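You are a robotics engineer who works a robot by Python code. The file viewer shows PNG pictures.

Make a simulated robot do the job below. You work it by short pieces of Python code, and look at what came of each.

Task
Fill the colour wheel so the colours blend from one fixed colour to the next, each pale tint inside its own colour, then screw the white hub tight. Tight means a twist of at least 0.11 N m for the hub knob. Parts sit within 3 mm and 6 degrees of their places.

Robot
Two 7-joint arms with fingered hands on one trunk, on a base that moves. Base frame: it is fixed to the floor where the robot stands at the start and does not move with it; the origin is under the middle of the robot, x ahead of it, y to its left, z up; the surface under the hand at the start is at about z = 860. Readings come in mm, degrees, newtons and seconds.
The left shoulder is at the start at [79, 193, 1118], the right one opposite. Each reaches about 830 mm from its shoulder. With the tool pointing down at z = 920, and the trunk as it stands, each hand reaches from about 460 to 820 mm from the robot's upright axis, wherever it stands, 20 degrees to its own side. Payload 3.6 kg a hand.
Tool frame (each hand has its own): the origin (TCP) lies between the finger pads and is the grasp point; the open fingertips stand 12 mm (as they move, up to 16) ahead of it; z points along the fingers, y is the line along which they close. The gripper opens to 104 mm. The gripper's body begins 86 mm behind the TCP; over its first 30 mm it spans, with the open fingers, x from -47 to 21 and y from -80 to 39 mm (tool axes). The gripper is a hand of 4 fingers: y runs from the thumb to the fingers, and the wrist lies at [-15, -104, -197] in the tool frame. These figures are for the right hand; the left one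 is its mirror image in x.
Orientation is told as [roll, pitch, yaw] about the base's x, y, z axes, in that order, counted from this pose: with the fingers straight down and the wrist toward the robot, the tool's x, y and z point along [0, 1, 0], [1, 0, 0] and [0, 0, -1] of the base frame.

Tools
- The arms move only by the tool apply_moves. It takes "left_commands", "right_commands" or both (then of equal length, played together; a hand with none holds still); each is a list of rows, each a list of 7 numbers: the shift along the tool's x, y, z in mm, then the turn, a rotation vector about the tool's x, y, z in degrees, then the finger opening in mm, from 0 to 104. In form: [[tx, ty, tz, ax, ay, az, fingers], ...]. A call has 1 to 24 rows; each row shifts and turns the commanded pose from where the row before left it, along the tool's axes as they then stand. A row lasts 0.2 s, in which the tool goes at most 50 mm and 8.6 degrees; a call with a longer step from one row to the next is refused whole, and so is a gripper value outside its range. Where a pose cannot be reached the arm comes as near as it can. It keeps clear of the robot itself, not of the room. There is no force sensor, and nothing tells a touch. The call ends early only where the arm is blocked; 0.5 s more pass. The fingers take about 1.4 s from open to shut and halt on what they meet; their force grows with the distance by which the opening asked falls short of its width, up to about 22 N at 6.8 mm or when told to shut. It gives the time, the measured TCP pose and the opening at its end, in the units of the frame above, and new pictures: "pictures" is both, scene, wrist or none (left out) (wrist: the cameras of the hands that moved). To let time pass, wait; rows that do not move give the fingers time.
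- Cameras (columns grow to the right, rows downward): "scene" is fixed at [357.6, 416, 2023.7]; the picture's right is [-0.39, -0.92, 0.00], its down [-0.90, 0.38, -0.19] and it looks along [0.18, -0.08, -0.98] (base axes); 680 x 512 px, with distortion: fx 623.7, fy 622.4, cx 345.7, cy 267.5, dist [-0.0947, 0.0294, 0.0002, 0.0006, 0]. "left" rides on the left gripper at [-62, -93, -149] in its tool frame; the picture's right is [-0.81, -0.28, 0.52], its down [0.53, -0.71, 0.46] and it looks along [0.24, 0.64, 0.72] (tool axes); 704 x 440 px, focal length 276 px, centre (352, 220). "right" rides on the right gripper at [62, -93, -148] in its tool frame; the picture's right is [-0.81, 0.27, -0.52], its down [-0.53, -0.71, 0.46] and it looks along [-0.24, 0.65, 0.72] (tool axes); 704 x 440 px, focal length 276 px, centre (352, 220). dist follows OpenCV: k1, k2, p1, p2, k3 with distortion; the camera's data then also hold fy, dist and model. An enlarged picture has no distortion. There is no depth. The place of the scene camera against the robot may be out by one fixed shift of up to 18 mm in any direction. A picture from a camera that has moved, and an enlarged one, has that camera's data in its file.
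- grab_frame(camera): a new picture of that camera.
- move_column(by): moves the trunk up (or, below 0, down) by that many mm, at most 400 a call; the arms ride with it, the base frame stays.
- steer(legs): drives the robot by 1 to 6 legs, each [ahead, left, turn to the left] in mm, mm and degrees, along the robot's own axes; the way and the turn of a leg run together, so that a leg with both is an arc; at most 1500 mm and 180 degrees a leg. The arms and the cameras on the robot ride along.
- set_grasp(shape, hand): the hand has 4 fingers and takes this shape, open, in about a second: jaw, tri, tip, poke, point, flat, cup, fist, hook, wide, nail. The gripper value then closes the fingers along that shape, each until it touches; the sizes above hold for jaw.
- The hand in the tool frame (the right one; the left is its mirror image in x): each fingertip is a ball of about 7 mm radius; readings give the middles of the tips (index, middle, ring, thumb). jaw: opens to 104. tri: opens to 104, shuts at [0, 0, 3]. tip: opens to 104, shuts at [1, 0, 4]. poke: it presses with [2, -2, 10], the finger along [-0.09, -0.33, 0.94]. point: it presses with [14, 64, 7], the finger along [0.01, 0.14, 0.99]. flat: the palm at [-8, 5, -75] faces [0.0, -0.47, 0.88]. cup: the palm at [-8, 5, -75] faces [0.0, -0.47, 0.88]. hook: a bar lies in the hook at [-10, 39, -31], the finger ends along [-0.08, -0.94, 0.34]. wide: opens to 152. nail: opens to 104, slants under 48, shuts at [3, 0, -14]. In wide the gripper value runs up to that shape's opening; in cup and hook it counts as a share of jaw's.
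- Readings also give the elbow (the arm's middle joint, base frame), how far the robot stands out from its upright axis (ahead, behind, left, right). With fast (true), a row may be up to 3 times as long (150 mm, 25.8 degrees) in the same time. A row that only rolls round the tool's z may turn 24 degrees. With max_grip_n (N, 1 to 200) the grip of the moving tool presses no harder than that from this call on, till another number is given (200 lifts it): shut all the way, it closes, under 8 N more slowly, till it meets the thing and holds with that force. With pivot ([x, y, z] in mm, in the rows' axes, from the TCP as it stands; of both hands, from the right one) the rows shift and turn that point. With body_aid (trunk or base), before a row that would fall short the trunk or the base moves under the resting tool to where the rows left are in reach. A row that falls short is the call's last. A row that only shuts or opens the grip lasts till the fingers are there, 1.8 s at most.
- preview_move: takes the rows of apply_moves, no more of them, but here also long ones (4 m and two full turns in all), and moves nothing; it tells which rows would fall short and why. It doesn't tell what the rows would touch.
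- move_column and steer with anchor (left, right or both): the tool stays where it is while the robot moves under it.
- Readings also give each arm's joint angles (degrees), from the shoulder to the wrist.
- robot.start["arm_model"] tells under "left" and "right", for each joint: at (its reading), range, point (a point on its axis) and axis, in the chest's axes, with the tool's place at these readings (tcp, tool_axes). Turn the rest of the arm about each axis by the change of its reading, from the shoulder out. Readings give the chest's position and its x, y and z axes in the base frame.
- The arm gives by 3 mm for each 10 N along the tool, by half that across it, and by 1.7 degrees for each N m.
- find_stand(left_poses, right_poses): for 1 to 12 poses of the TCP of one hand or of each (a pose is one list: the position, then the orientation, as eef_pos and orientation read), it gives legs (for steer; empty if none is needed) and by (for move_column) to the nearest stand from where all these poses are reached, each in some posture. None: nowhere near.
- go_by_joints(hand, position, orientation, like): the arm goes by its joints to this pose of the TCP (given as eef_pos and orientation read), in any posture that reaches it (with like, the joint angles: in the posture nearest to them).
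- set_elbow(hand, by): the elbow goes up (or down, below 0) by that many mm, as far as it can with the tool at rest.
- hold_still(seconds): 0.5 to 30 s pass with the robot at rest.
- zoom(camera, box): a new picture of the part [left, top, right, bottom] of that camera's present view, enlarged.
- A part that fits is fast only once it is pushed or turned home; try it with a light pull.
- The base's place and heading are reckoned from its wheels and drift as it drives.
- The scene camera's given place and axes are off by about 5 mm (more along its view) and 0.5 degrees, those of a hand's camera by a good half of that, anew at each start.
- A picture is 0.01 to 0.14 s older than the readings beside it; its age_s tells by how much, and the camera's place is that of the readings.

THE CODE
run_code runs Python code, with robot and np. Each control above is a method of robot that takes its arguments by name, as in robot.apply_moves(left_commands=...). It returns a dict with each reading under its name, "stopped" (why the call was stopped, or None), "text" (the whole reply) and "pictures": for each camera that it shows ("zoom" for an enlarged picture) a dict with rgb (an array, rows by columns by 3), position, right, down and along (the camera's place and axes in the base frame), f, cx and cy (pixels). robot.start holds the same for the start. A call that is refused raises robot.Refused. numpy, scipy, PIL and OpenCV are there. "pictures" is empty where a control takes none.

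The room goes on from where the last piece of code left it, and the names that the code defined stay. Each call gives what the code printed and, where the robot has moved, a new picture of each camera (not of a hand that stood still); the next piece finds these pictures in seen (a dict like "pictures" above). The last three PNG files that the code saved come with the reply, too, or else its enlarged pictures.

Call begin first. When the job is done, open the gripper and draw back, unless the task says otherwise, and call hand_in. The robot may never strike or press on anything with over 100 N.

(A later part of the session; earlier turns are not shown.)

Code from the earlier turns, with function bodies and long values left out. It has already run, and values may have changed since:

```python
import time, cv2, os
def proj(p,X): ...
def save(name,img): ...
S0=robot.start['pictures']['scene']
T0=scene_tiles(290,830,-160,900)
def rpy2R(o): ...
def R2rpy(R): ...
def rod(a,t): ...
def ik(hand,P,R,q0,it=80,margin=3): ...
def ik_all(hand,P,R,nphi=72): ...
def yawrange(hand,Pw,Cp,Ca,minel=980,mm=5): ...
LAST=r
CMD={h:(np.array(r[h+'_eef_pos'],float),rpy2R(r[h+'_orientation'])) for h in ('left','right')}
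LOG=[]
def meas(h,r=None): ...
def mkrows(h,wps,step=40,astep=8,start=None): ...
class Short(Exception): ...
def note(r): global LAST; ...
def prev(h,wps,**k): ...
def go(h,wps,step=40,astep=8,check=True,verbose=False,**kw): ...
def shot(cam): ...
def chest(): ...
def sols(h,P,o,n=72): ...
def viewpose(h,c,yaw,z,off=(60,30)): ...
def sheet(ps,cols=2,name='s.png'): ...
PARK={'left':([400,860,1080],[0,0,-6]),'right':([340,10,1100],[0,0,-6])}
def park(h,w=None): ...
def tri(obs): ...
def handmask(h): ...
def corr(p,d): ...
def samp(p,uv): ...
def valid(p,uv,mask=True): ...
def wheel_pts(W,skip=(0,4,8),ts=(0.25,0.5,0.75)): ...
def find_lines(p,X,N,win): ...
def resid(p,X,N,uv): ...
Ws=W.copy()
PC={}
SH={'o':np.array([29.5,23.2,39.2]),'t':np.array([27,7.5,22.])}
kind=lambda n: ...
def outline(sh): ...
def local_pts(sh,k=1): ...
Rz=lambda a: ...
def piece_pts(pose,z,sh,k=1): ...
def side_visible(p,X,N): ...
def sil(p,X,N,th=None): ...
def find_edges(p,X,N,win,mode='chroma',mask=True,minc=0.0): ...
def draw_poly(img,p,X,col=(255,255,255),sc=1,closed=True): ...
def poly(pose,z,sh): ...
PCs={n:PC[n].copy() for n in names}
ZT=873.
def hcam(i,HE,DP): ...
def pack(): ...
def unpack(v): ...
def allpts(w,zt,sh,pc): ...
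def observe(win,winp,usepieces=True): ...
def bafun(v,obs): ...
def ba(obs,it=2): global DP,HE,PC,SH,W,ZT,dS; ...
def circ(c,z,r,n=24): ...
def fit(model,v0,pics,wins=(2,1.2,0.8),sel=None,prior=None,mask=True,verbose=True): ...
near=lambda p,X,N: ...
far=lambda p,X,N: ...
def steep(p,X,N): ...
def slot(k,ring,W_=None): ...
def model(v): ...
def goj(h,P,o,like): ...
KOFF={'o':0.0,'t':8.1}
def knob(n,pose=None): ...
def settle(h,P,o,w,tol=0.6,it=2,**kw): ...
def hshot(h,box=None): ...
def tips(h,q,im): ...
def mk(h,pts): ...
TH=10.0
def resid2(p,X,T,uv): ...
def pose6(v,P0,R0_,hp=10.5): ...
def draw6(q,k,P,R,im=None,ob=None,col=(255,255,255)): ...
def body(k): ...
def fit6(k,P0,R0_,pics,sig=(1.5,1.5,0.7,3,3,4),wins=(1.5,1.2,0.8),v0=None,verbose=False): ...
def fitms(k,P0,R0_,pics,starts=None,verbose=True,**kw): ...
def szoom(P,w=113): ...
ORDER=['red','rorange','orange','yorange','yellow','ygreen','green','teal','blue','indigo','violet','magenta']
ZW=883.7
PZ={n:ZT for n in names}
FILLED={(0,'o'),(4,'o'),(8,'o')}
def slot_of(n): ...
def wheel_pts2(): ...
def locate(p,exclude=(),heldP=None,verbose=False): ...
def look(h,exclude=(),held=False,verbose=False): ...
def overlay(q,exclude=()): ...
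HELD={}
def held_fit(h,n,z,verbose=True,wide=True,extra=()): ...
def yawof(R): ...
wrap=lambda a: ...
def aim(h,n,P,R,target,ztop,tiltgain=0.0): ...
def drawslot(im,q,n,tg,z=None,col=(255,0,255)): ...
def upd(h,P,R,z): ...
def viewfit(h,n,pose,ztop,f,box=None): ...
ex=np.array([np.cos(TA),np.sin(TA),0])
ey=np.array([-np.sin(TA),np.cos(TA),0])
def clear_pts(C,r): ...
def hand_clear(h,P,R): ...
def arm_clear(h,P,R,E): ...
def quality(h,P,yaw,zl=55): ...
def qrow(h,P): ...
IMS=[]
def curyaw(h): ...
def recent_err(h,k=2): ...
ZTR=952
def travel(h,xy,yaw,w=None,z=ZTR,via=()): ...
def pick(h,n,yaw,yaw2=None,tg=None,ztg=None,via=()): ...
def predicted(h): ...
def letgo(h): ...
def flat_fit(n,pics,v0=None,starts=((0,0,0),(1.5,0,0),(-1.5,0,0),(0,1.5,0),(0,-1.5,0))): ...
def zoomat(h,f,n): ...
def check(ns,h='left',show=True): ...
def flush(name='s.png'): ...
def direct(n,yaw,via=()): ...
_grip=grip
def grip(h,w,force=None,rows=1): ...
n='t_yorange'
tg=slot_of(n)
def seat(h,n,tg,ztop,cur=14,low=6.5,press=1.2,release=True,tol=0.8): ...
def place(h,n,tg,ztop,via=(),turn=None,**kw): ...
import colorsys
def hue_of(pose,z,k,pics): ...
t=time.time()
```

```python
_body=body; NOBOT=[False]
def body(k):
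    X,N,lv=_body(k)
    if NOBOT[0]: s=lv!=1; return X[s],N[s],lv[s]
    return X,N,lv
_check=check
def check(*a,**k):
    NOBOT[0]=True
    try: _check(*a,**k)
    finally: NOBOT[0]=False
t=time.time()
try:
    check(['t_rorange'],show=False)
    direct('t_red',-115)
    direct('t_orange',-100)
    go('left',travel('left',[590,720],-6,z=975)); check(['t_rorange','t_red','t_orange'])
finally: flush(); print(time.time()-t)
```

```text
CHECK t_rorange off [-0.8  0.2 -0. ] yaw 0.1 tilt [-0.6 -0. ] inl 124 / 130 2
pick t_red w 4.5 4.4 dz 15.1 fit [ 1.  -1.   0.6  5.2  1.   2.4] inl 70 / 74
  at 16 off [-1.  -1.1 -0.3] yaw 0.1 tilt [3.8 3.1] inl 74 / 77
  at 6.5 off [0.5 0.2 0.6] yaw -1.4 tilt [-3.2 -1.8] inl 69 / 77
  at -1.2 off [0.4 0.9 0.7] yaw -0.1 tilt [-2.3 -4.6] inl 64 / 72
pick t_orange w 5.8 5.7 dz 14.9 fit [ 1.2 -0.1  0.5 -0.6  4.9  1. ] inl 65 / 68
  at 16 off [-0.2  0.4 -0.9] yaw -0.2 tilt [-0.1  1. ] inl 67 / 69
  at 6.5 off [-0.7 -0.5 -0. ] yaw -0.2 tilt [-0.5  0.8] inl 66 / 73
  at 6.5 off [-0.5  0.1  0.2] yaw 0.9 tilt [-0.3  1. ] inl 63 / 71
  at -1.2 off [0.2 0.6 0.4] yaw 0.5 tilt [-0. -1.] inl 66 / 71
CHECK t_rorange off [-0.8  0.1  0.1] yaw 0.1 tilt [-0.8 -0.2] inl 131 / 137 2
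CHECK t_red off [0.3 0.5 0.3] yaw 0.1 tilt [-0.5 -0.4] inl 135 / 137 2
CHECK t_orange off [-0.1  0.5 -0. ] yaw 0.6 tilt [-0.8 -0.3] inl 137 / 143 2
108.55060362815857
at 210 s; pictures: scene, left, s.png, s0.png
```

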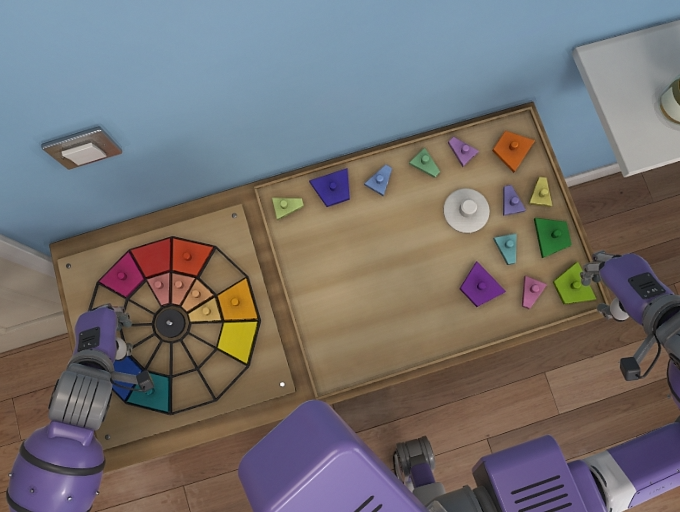

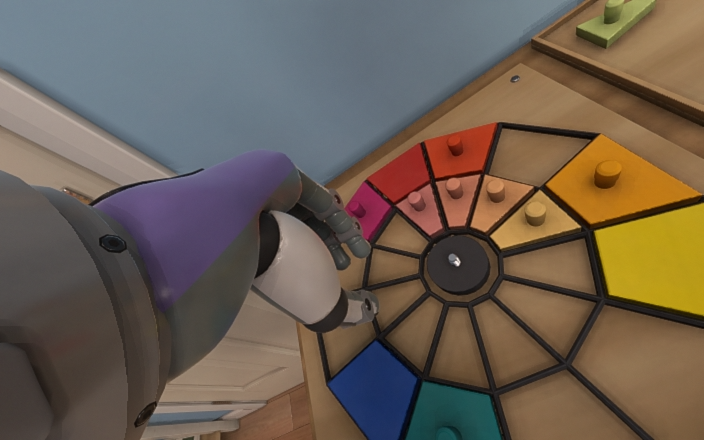

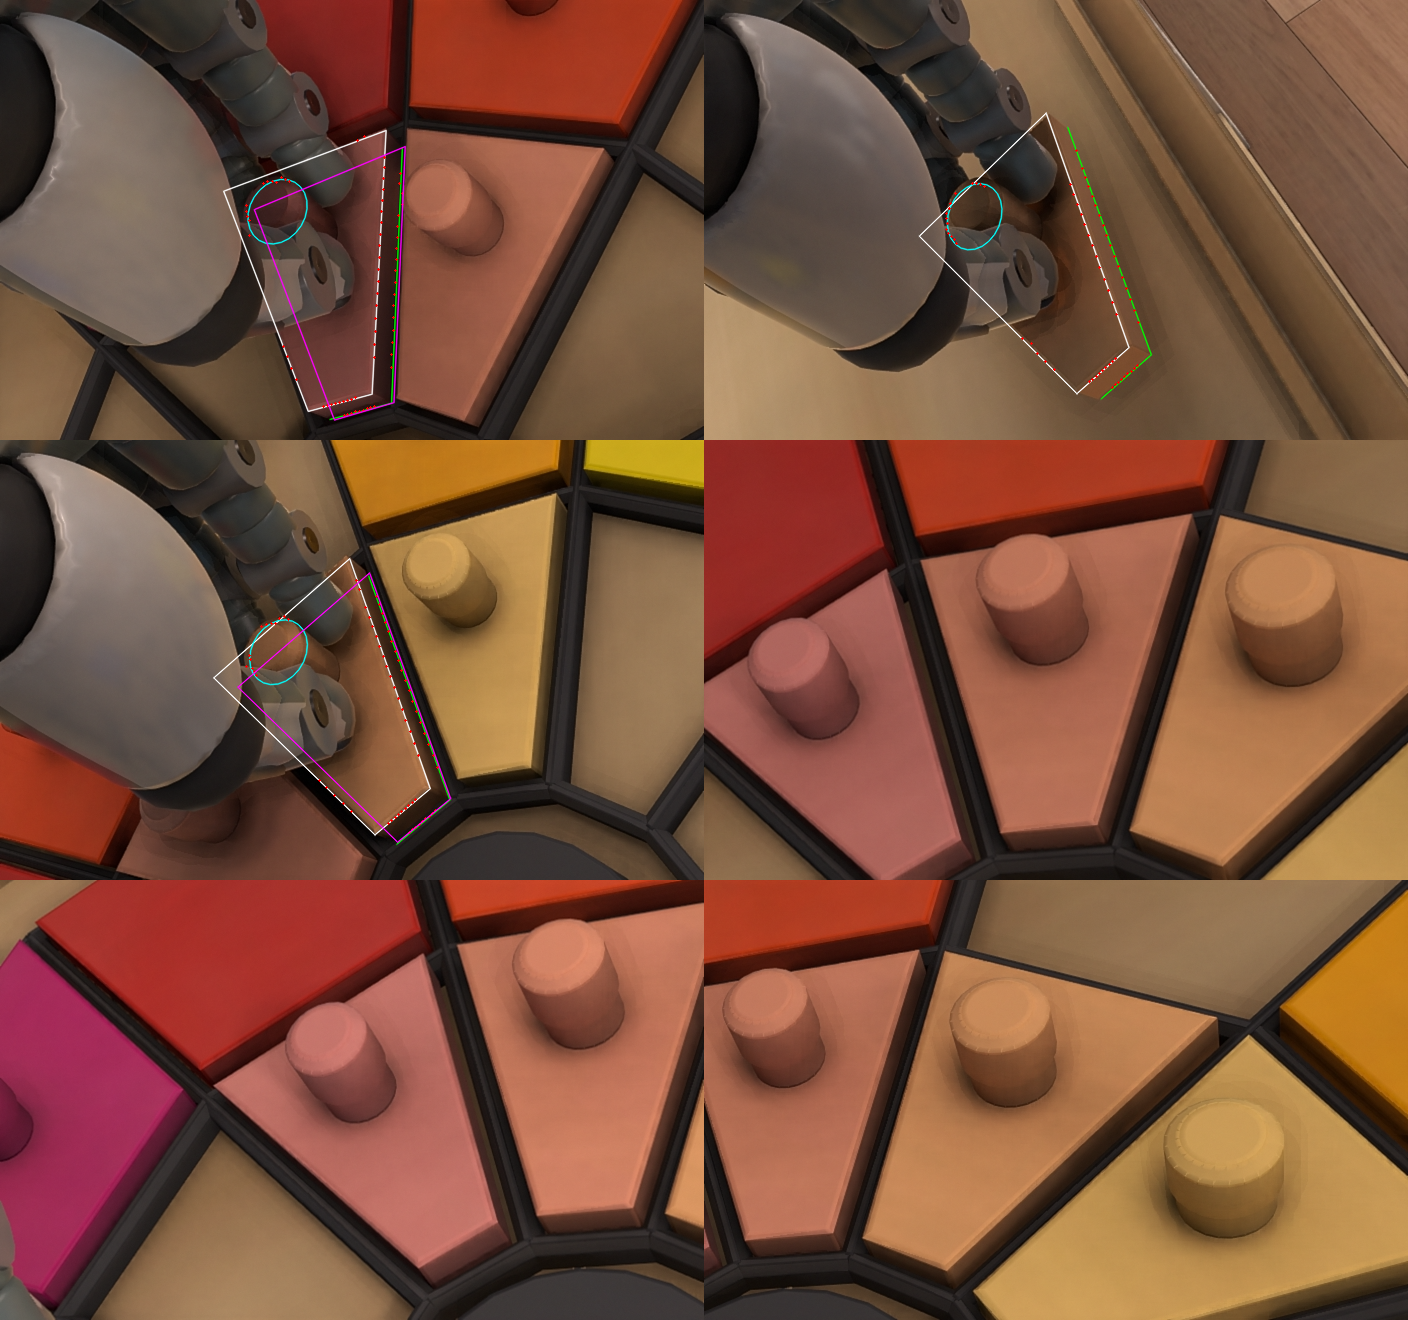

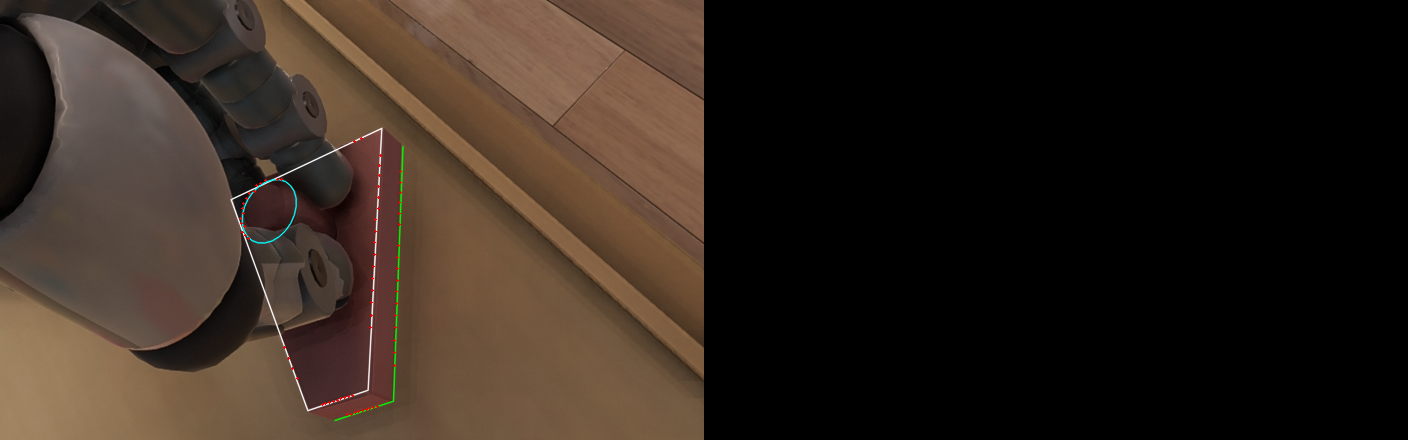

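```python
print([round(hand_clear('left',np.r_[knob('indigo'),889],rpy2R([0,0,y]))) for y in (-40,-25,-10)])
PARK['left']=([560,860,990],[0,0,-30])
t=time.time()
try:
    direct('indigo',-25)
    go('left',travel('left',[560,860],-30,z=990)); check(['indigo'])
finally: flush(); print(time.time()-t)
print(LAST['right_joint angles'])
Q,E,m=sols('right',[480,130,990],[0,0,10],36)
for q,e,mm in zip(Q,E,m):
    if q[5]<0: print('  ',q.round(0),e.round(0),mm.round(0))
```

```text
[10, 14, 20]
pick indigo w 2.8 4.2 dz 14.3 fit [ 0.9  0.3  0.5 -0.5  0.   1.9] inl 47 / 52
  at 16 off [-2.5 -2.5  0.9] yaw -0.3 tilt [-0.6  2.2] inl 59 / 70
  at 16 off [-0.1 -0.2 -1.8] yaw -0.3 tilt [-1.1  1. ] inl 51 / 58
  at 6.5 off [-0.   0.1  1.4] yaw 0.1 tilt [-1.5  0.3] inl 53 / 57
  at -1.2 off [ 0.  -0.7  1.1] yaw 0.1 tilt [-1.8  2. ] inl 54 / 59
CHECK indigo off [ 0.1  0.5 -0.1] yaw 0.1 tilt [0.  0.1] inl 140 / 143 2
53.116743326187134
[17.2, 76.6, 68.4, 126.8, 92.8, -107.8, 25.6]
   [ 166.   79. -123.  128.   82.  -62.   35.] [ 144.  -69. 1162.] 4.0
   [116.  80. -69. 128.  79. -72.  34.] [ 154.  -71. 1118.] 16.0
   [ 85.  75. -33. 128.  76. -81.  31.] [ 168.  -66. 1076.] 16.0
   [ 74.  67. -18. 128.  72. -90.  29.] [ 184.  -54. 1036.] 16.0
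   [ 70.  58.  -9. 128.  68. -98.  26.] [ 203.  -36. 1000.] 16.0
   [  68.   50.   -3.  128.   64. -107.   22.] [224. -12. 969.] 8.0
   [  68.   41.    2.  128.   58. -115.   17.] [245.  17. 943.] 0.0
   [ 23. 141.  -4. 128. 107. -16.  30.] [ 149.   36. 1351.] 6.0
   [ 24. 132.   1. 128.  98. -26.  35.] [ 140.    4. 1320.] 15.0
   [ 23. 124.   7. 128.  93. -35.  37.] [ 135.  -23. 1285.] 16.0
   [ 19. 115.  15. 128.  89. -44.  37.] [ 134.  -45. 1246.] 16.0
   [ 10. 107.  28. 128.  85. -53.  36.] [ 137.  -60. 1205.] 16.0
   [-14. 101.  57. 128.  82. -62.  35.] [ 144.  -69. 1162.] 16.0
   [-64. 100. 111. 128.  79. -72.  34.] [ 154.  -71. 1118.] 2.0
at 231 s; pictures: scene, left, s.png
```

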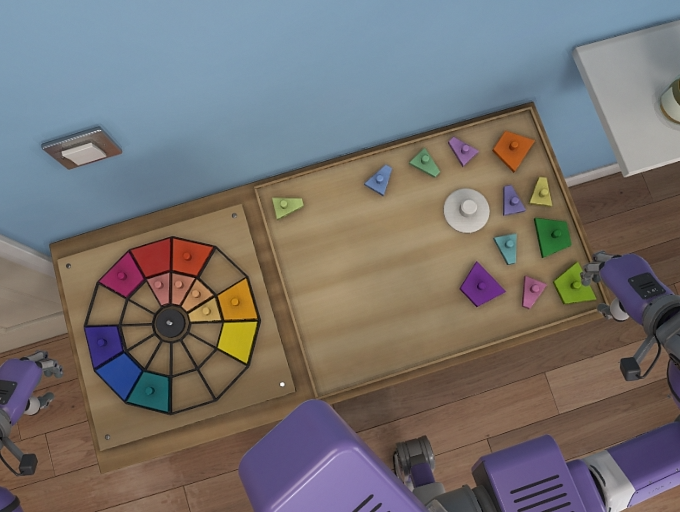

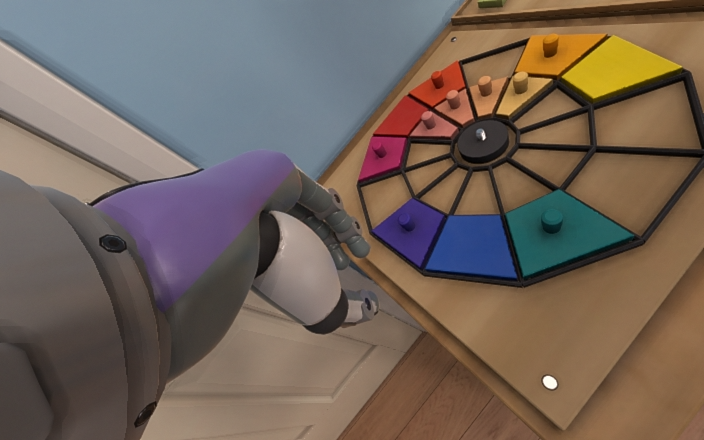

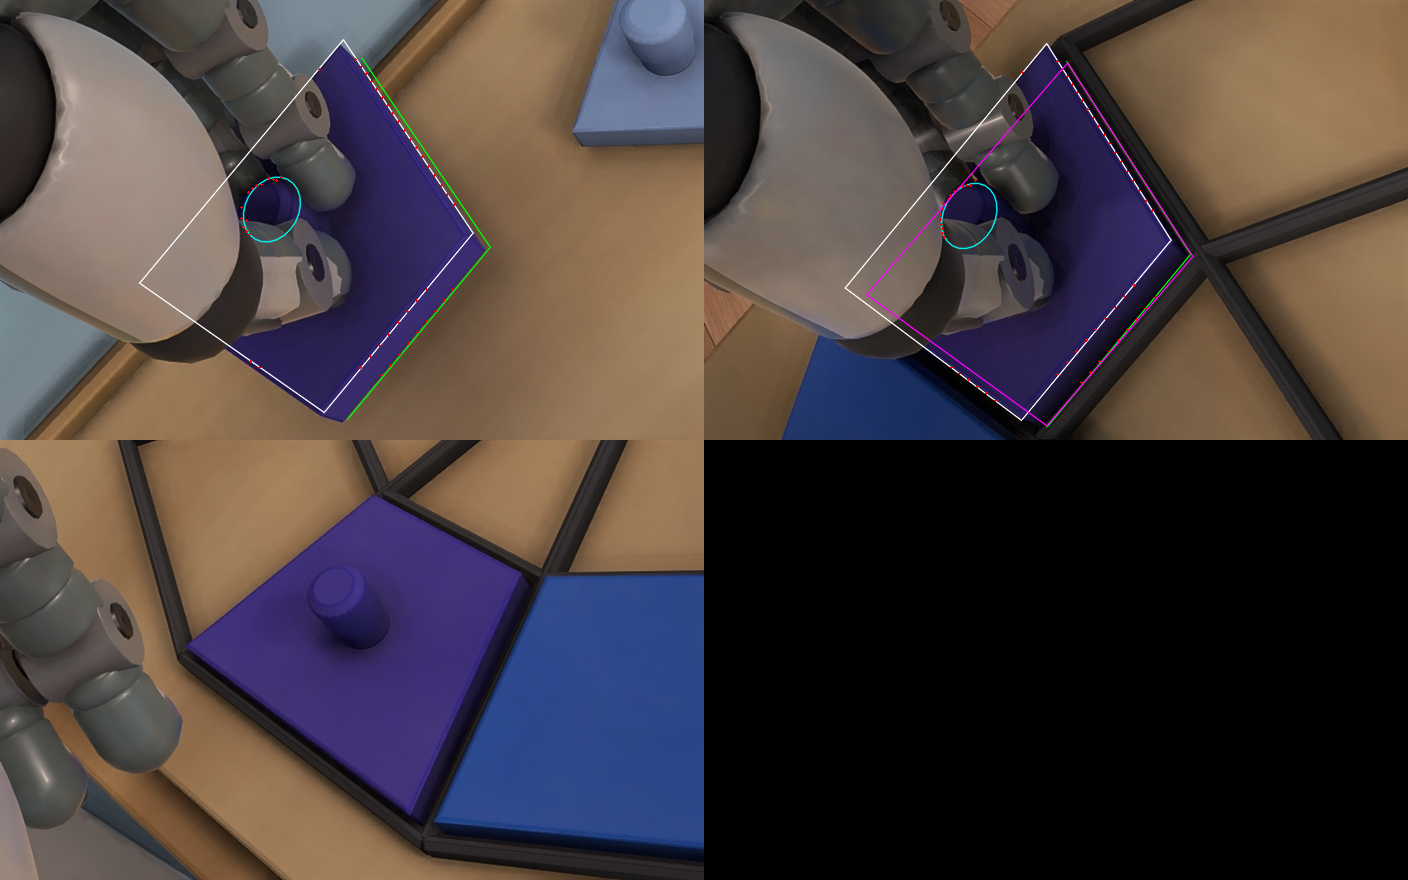

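```python
goj('right',[490,170,1010],[0,0,15],[95,62,-42,125,75,-80,30])
SPOT={k:(xt*ex+yt*ey)[:2] for k,(xt,yt) in dict(A=(590,435),B=(590,330),C=(485,435),D=(485,330)).items()}
def ferry(n,y1,y2,spot,via=(),via2=()):
    h='right'; th=PC[n][2]+y2-y1; a=np.radians(th)
    tg=np.r_[SPOT[spot]-KOFF[kind(n)]*np.array([np.cos(a),np.sin(a)]),wrap(th)]
    pick(h,n,y1,y2,tg,ZT,via=via)
    print('  elbow',LAST['right_elbow'],'clear',round(arm_clear(h,*meas(h),np.array(LAST['right_elbow']))))
    P,R=predicted(h); Pn,on,_,dy=aim(h,n,P,R,tg,ZT+10); y=curyaw(h)+dy; y+=360*round((y2-y)/360)
    go(h,travel(h,Pn[:2],y,via=via2)+[(Pn,[0,0,y],0,12)],step=32)
    f,z=look(h,(n,),True); P,R,info=held_fit(h,n,z,verbose=False); Pn,on,d,dy=aim(h,n,P,R,tg,ZT-0.3)
    print('  over spot',(-d).round(1),round(dy,1),'inl',info['inl'])
    if not 6<-d[2]<15: raise Short('height doubtful')
    Pc,Rc=CMD[h]; go(h,[(Pc+[0,0,d[2]],R2rpy(Rc),0,4)],check=False)
    a=np.radians(yawof(R)); PC[n]=np.r_[P[:2]-KOFF[kind(n)]*np.array([np.cos(a),np.sin(a)]),yawof(R)]; PZ[n]=ZT
    letgo(h)
def remeasure(ns):
    for n in ns:
        s=szoom(np.r_[PC[n][:2],ZT]); v,sc,tot=flat_fit(n,[s],starts=((0,0,0),(1.5,0,0),(-1.5,0,0),(0,1.5,0),(0,-1.5,0),(0,0,4),(0,0,-4)))
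        print('seen',n,v.round(1),(v-PC[n]).round(1),round(sc),'/',tot); 
        if sc<0.6*tot: save('s2.png',s['rgb']); raise Short('not found '+n)
        PC[n]=v
def parkR(): go('right',travel('right',[450,20],0,z=990))
def parkL(): go('left',travel('left',[560,860],-30,z=990))
t=time.time()
try:
    ferry('t_blue',20,40,'B')
    ferry('t_ygreen',10,65,'A')
finally: flush(); print(time.time()-t)
```

```text
goj None [489.9, 169.7, 1008.0] [-0.1, 0.0, 14.8] [95.1, 66.6, -38.8, 126.6, 76.6, -86.3, 32.0] [210.7, -52.6, 1072.9]
pick t_blue w 15.4 15.4 dz 13.8 fit [-0.5 -0.   0.2  0.7  4.6  1.6] inl 60 / 62
17.187162160873413
Traceback (most recent call last):
  File "code44", line 27, in <module>
    ferry('t_blue',20,40,'B')
    ~~~~~^^^^^^^^^^^^^^^^^^^^
  File "code44", line 7, in ferry
    pick(h,n,y1,y2,tg,ZT,via=via)
    ~~~~^^^^^^^^^^^^^^^^^^^^^^^^^
  File "code36", line 33, in pick
    if not 3<LAST[h+'_width']<10 or info['inl']<18: raise Short('grasp doubtful')
                                                    ^^^^^^^^^^^^^^^^^^^^^^^^^^^^^
Short: grasp doubtful
at 241 s; pictures: scene, right, s.png
```

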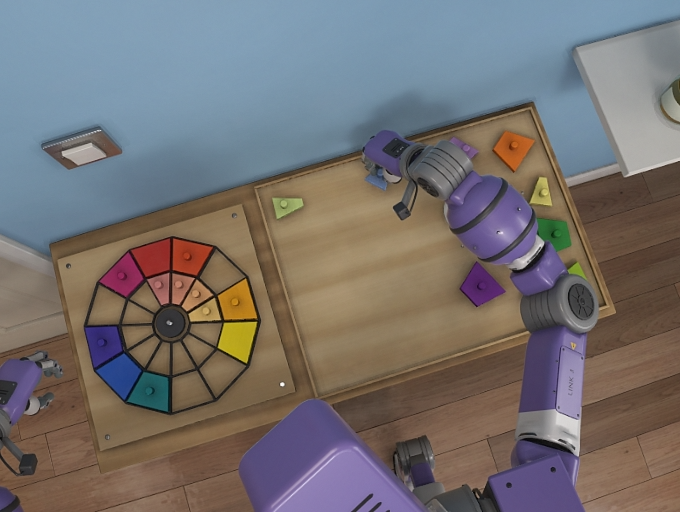

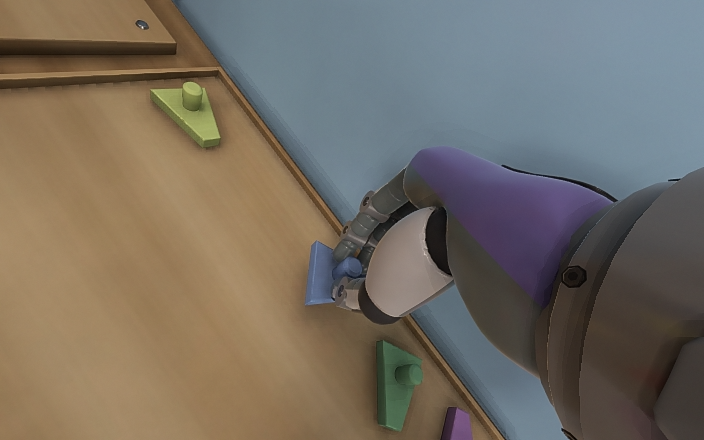

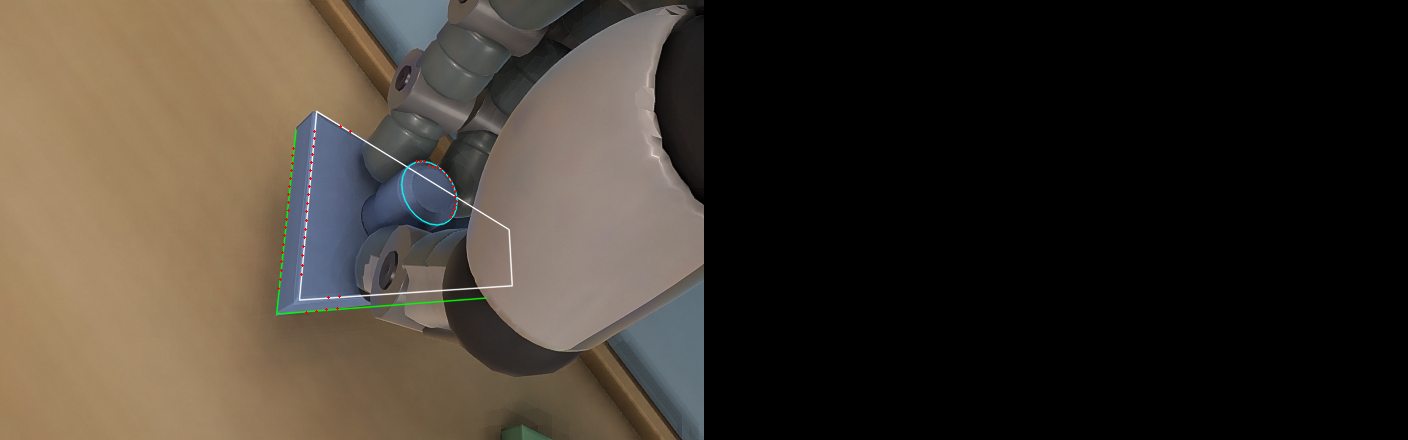

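```python
print(LAST['text'])
r=_grip('right',0,10,3); print(r['right_width'],r['right_fingertips'])
```

```text
clock: 241.3
left_eef_pos: [560.5, 858.5, 990.7]
left_orientation: [0.0, -0.1, -29.8]
left_width: 22.8
left_shape: tri
left_fingertips: [[-9.0, 18.9, 3.8], [9.0, 19.0, 3.7], [25.5, -7.2, -54.6], [-0.4, -19.6, 2.9]]
left_joint angles: [112.5, 92.0, -67.5, 93.6, 105.3, -68.5, -23.1]
left_elbow: [193.4, 931.3, 1120.0]
right_eef_pos: [693.0, 196.4, 925.4]
right_orientation: [-0.3, 0.1, 19.7]
right_width: 15.4
right_shape: tri
right_fingertips: [[7.5, 10.5, 3.1], [-8.1, 11.7, 2.0], [-25.3, -5.5, -62.3], [0.3, -12.1, 2.3]]
right_joint angles: [101.0, 35.6, -51.8, 77.7, 62.4, -73.4, 6.4]
right_elbow: [343.3, 52.0, 1037.5]
right joints allow a turn about the tool's z of: [120.0, -60.0]
trunk travel left (down, up): [-348.0, 189.0]
robot x, y, heading: [44.9, 437.5, -6.1]
stands out: [725.0, 274.0, 602.0, 434.0]
chest position: [107.6, 433.4, 1123.9]
chest axes: [[0.8447, -0.0872, -0.5282], [0.1027, 0.9947, 0.0], [0.5254, -0.0543, 0.8491]]
13.1 [[7.5, 10.5, 3.1], [-8.1, 11.7, 2.0], [-25.3, -5.5, -62.3], [-0.7, -11.8, 1.9]]
at 242 s; pictures: scene
```

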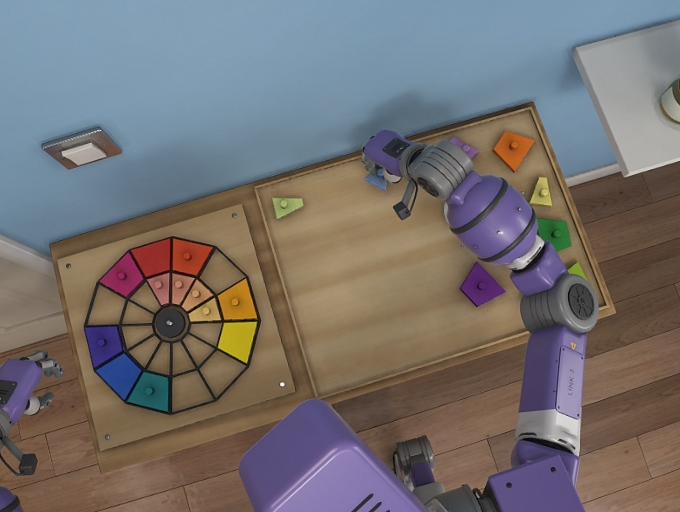

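```python
def gap(h):
    t=np.array(LAST[h+'_fingertips']); return (t[0,1]+t[1,1])/2-t[3,1]
def pick(h,n,yaw,yaw2=None,tg=None,ztg=None,via=()):
    K=knob(n); G=K-1.3*rpy2R([0,0,yaw])[:2,1]; zg=PZ[n]+14.0; o=[0,0,yaw]
    wps=travel(h,G,yaw,27,via=via)
    seq=wps+[(np.r_[G,zg],o,27),(np.r_[G,ZTR],o,27)]
    if tg is not None: seq+=[(np.r_[knob(n,tg),ZTR],[0,0,yaw2],0),(np.r_[knob(n,tg),ztg+14],[0,0,yaw2],0)]
    ok,t=prev(h,seq)
    if not ok: raise Short('plan: '+t)
    go(h,wps,check=False)
    if h=='right' and arm_clear(h,*meas(h),np.array(LAST['right_elbow']))<15: raise Short('arm near shelf')
    go(h,[(np.r_[G,zg+24],o,27,20)],check=False)
    f,z=look(h,(n,)); Pt=z['tcp'][0]; e=0.5*(Pt-CMD[h][0])+0.5*recent_err(h,1)
    go(h,[(np.r_[G,zg]-e,o,27,9)],check=False)
    e=meas(h)[0]-np.r_[G,zg]
    if np.linalg.norm(e)>2.2:
        go(h,[(CMD[h][0]-0.7*e,o,27,9)],check=False)
        if np.linalg.norm(meas(h)[0]-np.r_[G,zg])>3.2: print('grasp pose off',meas(h)[0]-np.r_[G,zg]); raise Short('off')
    r=grip(h,0); w=gap(h)
    f,z=look(h,(n,),True); Pt,Rt=z['tcp']; dz=Pt[2]-PZ[n]
    HELD[h]=(np.array([0,1.8,dz]),Rt.T@Rz(PC[n][2]))
    Pc=CMD[h][0]; go(h,[(Pc+[0,0,10],o,0,5),(Pc+[0,0,36],o,0,14)],check=False)
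    f,z=look(h,(n,),True); P,R,info=held_fit(h,n,z,verbose=False); Pt,Rt=z['tcp']
    print('pick',n,'gap',round(w,1),round(gap(h),1),'dz',dz.round(1),'fit',info['v'].round(1),'inl',info['inl'],'/',info['n'])
    IMS.append(draw6(z,kind(n),P,R,ob=info['ob'][0][2]))
    if not 15<gap(h)<28 or info['inl']<25: raise Short('grasp doubtful')
    upd(h,P,R,z); FILLED.discard((ORDER.index(n.replace('t_','')),kind(n)))
    return P,R
def spot_tg(n,y1,y2,spot):
    th=PC[n][2]+y2-y1; a=np.radians(th)
    return np.r_[SPOT[spot]-KOFF[kind(n)]*np.array([np.cos(a),np.sin(a)]),wrap(th)]
def setdown(h,n,tg,y2,via2=()):
    P,R=predicted(h); Pn,on,_,dy=aim(h,n,P,R,tg,ZT+10); y=curyaw(h)+dy; y+=360*round((y2-y)/360)
    go(h,travel(h,Pn[:2],y,via=via2)+[(Pn,[0,0,y],0,12)],step=32)
    f,z=look(h,(n,),True); P,R,info=held_fit(h,n,z,verbose=False); Pn,on,d,dy=aim(h,n,P,R,tg,ZT-0.3)
    print('  over spot',(-d).round(1),round(dy,1),'inl',info['inl'])
    if not 6<-d[2]<15: raise Short('height doubtful')
    Pc,Rc=CMD[h]; go(h,[(Pc+[0,0,d[2]],R2rpy(Rc),0,4)],check=False)
    a=np.radians(yawof(R)); PC[n]=np.r_[P[:2]-KOFF[kind(n)]*np.array([np.cos(a),np.sin(a)]),yawof(R)]; PZ[n]=ZT
    letgo(h)
def ferry(n,y1,y2,spot,via=(),via2=()):
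    tg=spot_tg(n,y1,y2,spot); pick('right',n,y1,y2,tg,ZT,via=via); setdown('right',n,tg,y2,via2)
t=time.time()
try:
    setdown('right','t_blue',spot_tg('t_blue',20,40,'B'),40)
    ferry('t_ygreen',10,65,'A')
    ferry('t_green',-10,90,'C')
    ferry('t_violet',-20,85,'D')
    parkR(); remeasure(['t_blue','t_ygreen','t_green','t_violet'])
finally: flush(); print(time.time()-t)
```

```text
over spot [-3.9  0.2  9. ] -6.4 inl 49
pick t_ygreen gap 19.9 19.4 dz 15.1 fit [-1.  -0.6  0.6  1.   4.8  3.3] inl 50 / 51
  over spot [ 0.5  0.4 11.6] 0.4 inl 47
pick t_green gap 18.6 16.8 dz 14.3 fit [-0.5  3.5  0.3  1.4  2.8  4.6] inl 69 / 72
  over spot [-2.2 -1.8 10.6] 1.9 inl 69
pick t_violet gap 20.0 20.3 dz 14.5 fit [-0.8 -0.7  0.2  1.8  3.5 -0.8] inl 67 / 67
  over spot [-0.6 -2.2 10. ] 0.9 inl 63
seen t_blue [627.2 257.7 149.4] [ 0.7 -0.9 -1.3] 41 / 42
seen t_ygreen [640.5 361.6 135.1] [-0.6  0.1  0.6] 40 / 42
seen t_green [532.7 371.2 118.9] [ 0.1  1.1 -1.1] 41 / 42
seen t_violet [512.9 279.  -55.8] [-0.8 -0.2  0. ] 41 / 42
128.8077518939972
at 298 s; pictures: scene, right, s.png
```

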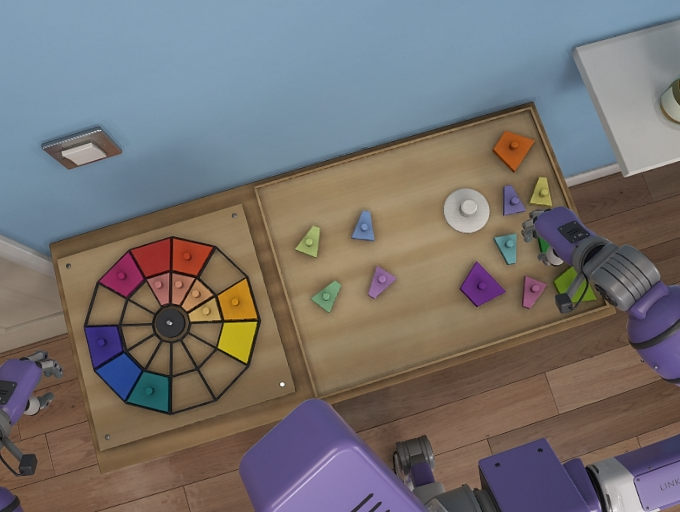

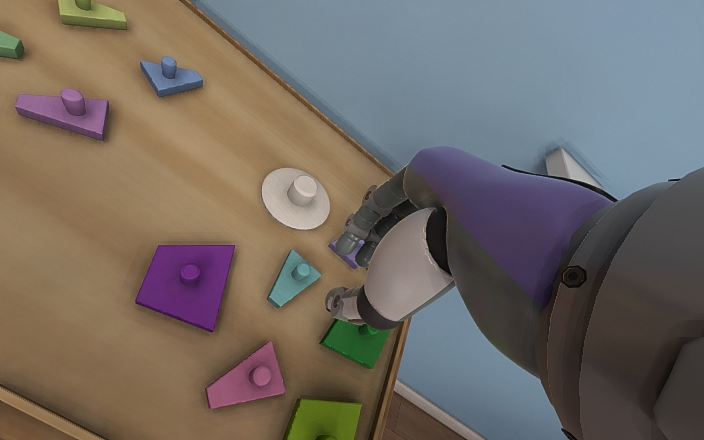

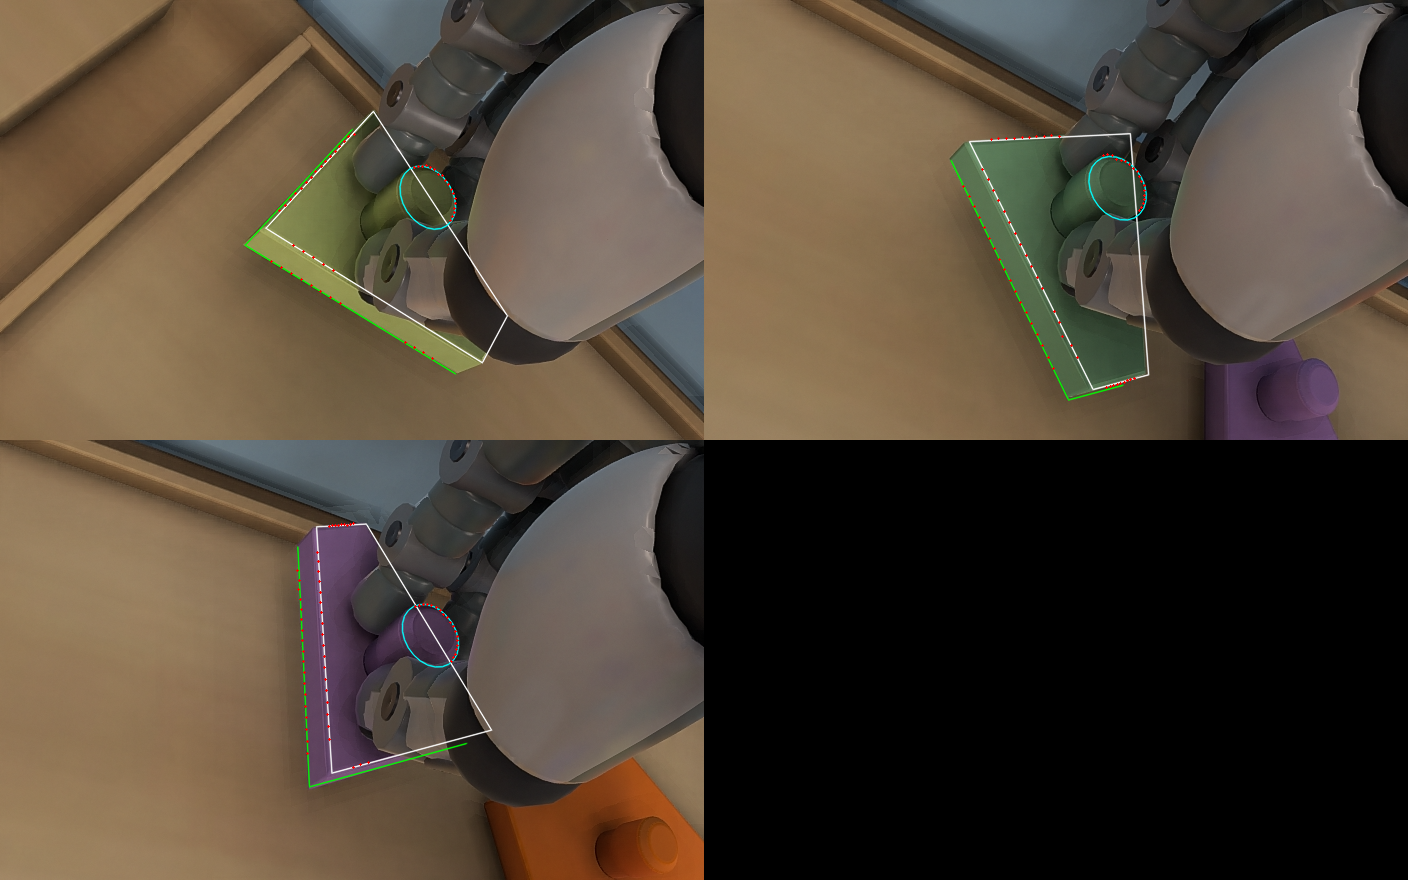

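```python
def direct2(n,yplace):
    d=wrap(slot_of(n)[2]-PC[n][2]); print('==',n,'turn',round(d)); direct(n,yplace-d)
t=time.time()
try:
    direct2('t_green',-20)
    direct2('t_blue',-62)
    go('left',travel('left',[560,770],-25,z=975)); check(['t_green','t_blue'])
finally: flush(); print(time.time()-t)
```

```text
== t_green turn 55
pick t_green gap 19.2 20.2 dz 13.3 fit [-0.5  3.7 -0.   2.2  1.8 -2. ] inl 42 / 51
  at 16 off [-3.1 -1.2 -1.3] yaw 0.1 tilt [3.6 0.8] inl 54 / 60
  at 16 off [ 0.1 -0.   0.6] yaw -0.3 tilt [1.4 1.1] inl 52 / 60
  at 6.5 off [-0.5 -0.5  0.2] yaw -0.2 tilt [ 2.5 -0.2] inl 58 / 61
  at -1.2 off [-0.4 -0.5  1.8] yaw -1.1 tilt [-0.3 -0.7] inl 53 / 60
== t_blue turn -36
pick t_blue gap 19.4 20.6 dz 14.0 fit [ 0.6  0.5  0.1 -1.5 -0.4  3.1] inl 42 / 44
  at 16 off [-2.7  5.6 -0.9] yaw -1.1 tilt [ 1.4 -1.2] inl 51 / 55
  at 16 off [-1.  -0.5  0.5] yaw 2.0 tilt [ 2.  -2.7] inl 44 / 45
  at 6.5 off [-0.4  4.1  0. ] yaw 1.6 tilt [ 1.9 -9.2] inl 52 / 54
  at 6.5 off [ 2.3 -1.1 -0.1] yaw 2.6 tilt [-3.9 -0. ] inl 34 / 35
  at 6.5 off [ 1.3 -0.8  0.2] yaw -0.9 tilt [-3.8  1.3] inl 47 / 48
clock: 332.2
left_eef_pos: [568.1, 722.1, 903.6]
left_orientation: [-2.5, -6.8, -68.8]
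left_width: 4.5
left_shape: tri
left_fingertips: [[-9.0, 6.2, 3.9], [9.4, 12.2, 2.6], [24.8, -3.7, -66.5], [-0.1, -10.5, 2.9]]
left_joint angles: [99.9, 78.3, -69.3, 91.3, 123.5, -65.1, -58.8]
left_elbow: [261.5, 912.8, 1091.1]
right_eef_pos: [451.4, 21.0, 989.8]
right_orientation: [0.2, -0.1, 0.3]
right_width: 23.9
right_shape: tri
right_fingertips: [[8.5, 18.6, 3.8], [-9.3, 18.5, 4.2], [-24.8, -7.0, -56.0], [-0.1, -20.2, 3.2]]
right_joint angles: [77.6, 98.5, -35.8, 121.5, 86.9, -61.0, 23.1]
right_elbow: [66.6, -67.7, 1154.5]
left joints allow a turn about the tool's z of: [130.0, -200.0]
trunk travel left (down, up): [-350.0, 186.0]
robot x, y, heading: [44.9, 437.5, -6.1]
stands out: [544.0, 275.0, 579.0, 572.0]
chest position: [106.2, 432.1, 1125.7]
chest axes: [[0.8462, -0.0871, -0.5258], [0.1028, 0.9947, 0.0006], [0.5229, -0.0545, 0.8506]]
103.4842619895935
Traceback (most recent call last):
  File "code36", line 95, in direct
    pick('left',n,yaw,yaw+d,tg,ZW,via=via); place('left',n,tg,ZW,turn=yaw+d)
                                            ~~~~~^^^^^^^^^^^^^^^^^^^^^^^^^^^
  File "code39", line 27, in place
    seat(h,n,tg,ztop,cur=16,**kw)
    ~~~~^^^^^^^^^^^^^^^^^^^^^^^^^
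  File "code39", line 16, in seat
    go(h,[(Pn,on,0,4)],check=False); cur=nxt
    ~~^^^^^^^^^^^^^^^^^^^^^^^^^^^^^
  File "code10", line 44, in go
    print(r['text']); CMD[h]=(Pm,Rm); raise Short(str(r['stopped']))
                                      ^^^^^^^^^^^^^^^^^^^^^^^^^^^^^^
Short: None
at 332 s; pictures: scene, left, s.png
```

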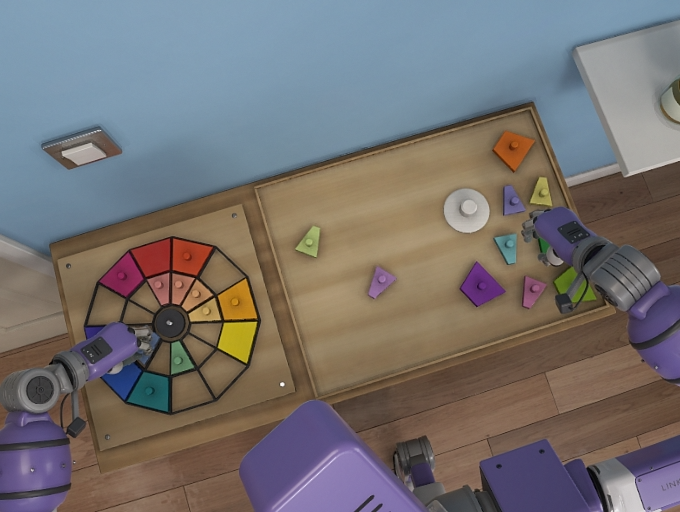

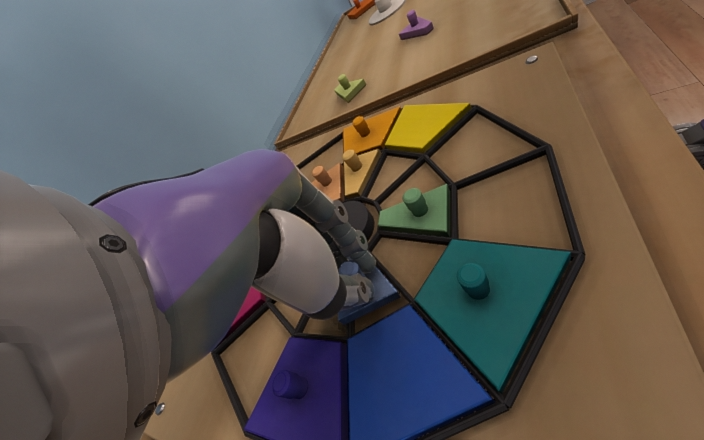

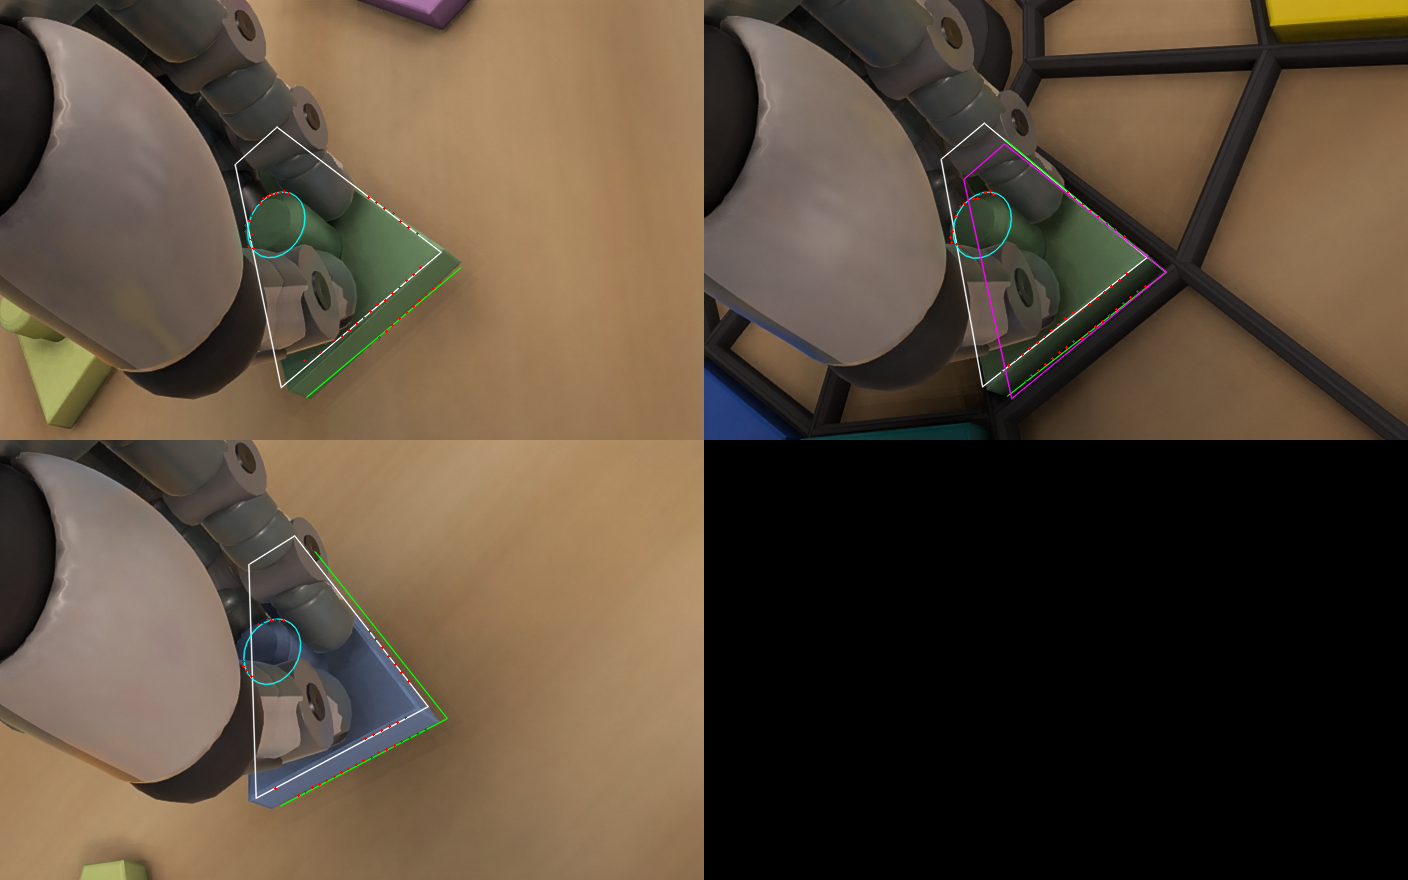

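```python
for l in LOG[-9:]: print(l[0],l[1].round(1),l[2].round(1),l[3].round(1),l[4].round(1),l[5])
n='t_blue'; tg=slot_of(n)
f,z=look('left',(n,),True,True); P,R,info=held_fit('left',n,z); print(z['tcp'][0],meas('left')[0],aim('left',n,P,R,tg,ZW)[2:],np.degrees(R[:2,2]),HELD['left'][0],knob(n,tg))
s=szoom(np.r_[tg[:2],ZW]); 
sheet([z['rgb'],drawslot(draw6(z,'t',P,R,ob=info['ob'][0][2]),z,n,tg)]); sheet([s['rgb'],drawslot(draw6(s,'t',P,R),s,n,tg)],name='s2.png')
```

```text
left [619.1 262.4 913.3] [  0.    0.  -26.2] [ 2.3 -2.1  1.7] [0.  0.  0.2] [113.9, 6.3, -81.1, 81.1, 50.9, -74.8, 56.0]
left [616.9 264.9 888.2] [  0.    0.  -26.2] [ 0.4 -2.1  1.8] [-0.2 -0.2  0.2] [111.9, 7.0, -83.3, 82.3, 48.9, -72.8, 58.0]
left [616.9 264.9 924.2] [  0.    0.  -26.2] [ 1.  -0.9 -1.8] [-0.1 -0.2  0.2] [114.6, 7.0, -80.7, 82.6, 51.7, -75.8, 56.3]
left [567.8 729.1 913.3] [  0.    0.  -64.9] [-0.1 -0.7  0.6] [-0.2  0.   0.2] [96.5, 78.2, -62.2, 96.0, 111.7, -67.0, -47.0]
left [570.5 723.5 914.2] [  0.    0.  -63.8] [-1.7 -1.8 -0.3] [-0.1  0.   0.3] [104.6, 78.6, -70.6, 97.3, 112.1, -65.0, -44.5]
left [571.1 724.7 904.2] [  0.4  -2.  -65.7] [-0.6 -1.8 -0. ] [-0.2  0.3  0.4] [102.5, 78.9, -70.6, 96.1, 114.9, -63.3, -49.5]
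left [571.  722.8 904.3] [ -0.9  -7.5 -67.3] [-0.1 -1.1  1. ] [-0.   0.1  0.5] [99.8, 79.8, -69.7, 93.7, 122.9, -61.6, -57.4]
left [569.7 724.  904.5] [ -3.1  -6.6 -69.6] [-0.4 -2.5  0.6] [ 0.  -0.   0.3] [100.5, 77.7, -69.3, 90.5, 123.5, -66.5, -58.7]
left [568.4 724.8 896.6] [ -3.1  -6.6 -68.8] [-0.3 -2.7  7. ] [ 0.  -0.6  0. ] [99.9, 78.3, -69.3, 91.3, 123.5, -65.1, -58.8]
 locate [ 1.07  0.46 -1.36 -0.04  0.07 -0.04] 27 115 0.19
 fit v [-0.3 -0.5 -0.1  4.  -2.9 -1. ] sd [0.4 0.3 0.6 1.  1.6 1.1] inl 46 / 46 scores [41, 41, 41, 37, 35, 35]
[568.336 723.633 903.021] [568.1 722.1 903.6] (array([-0.758,  0.912, -5.371]), np.float64(1.8091751739434017)) [-5.214  0.333] [ 1.612 -2.703 13.792] [569.161 726.007]
at 332 s; pictures: s.png, s2.png
```

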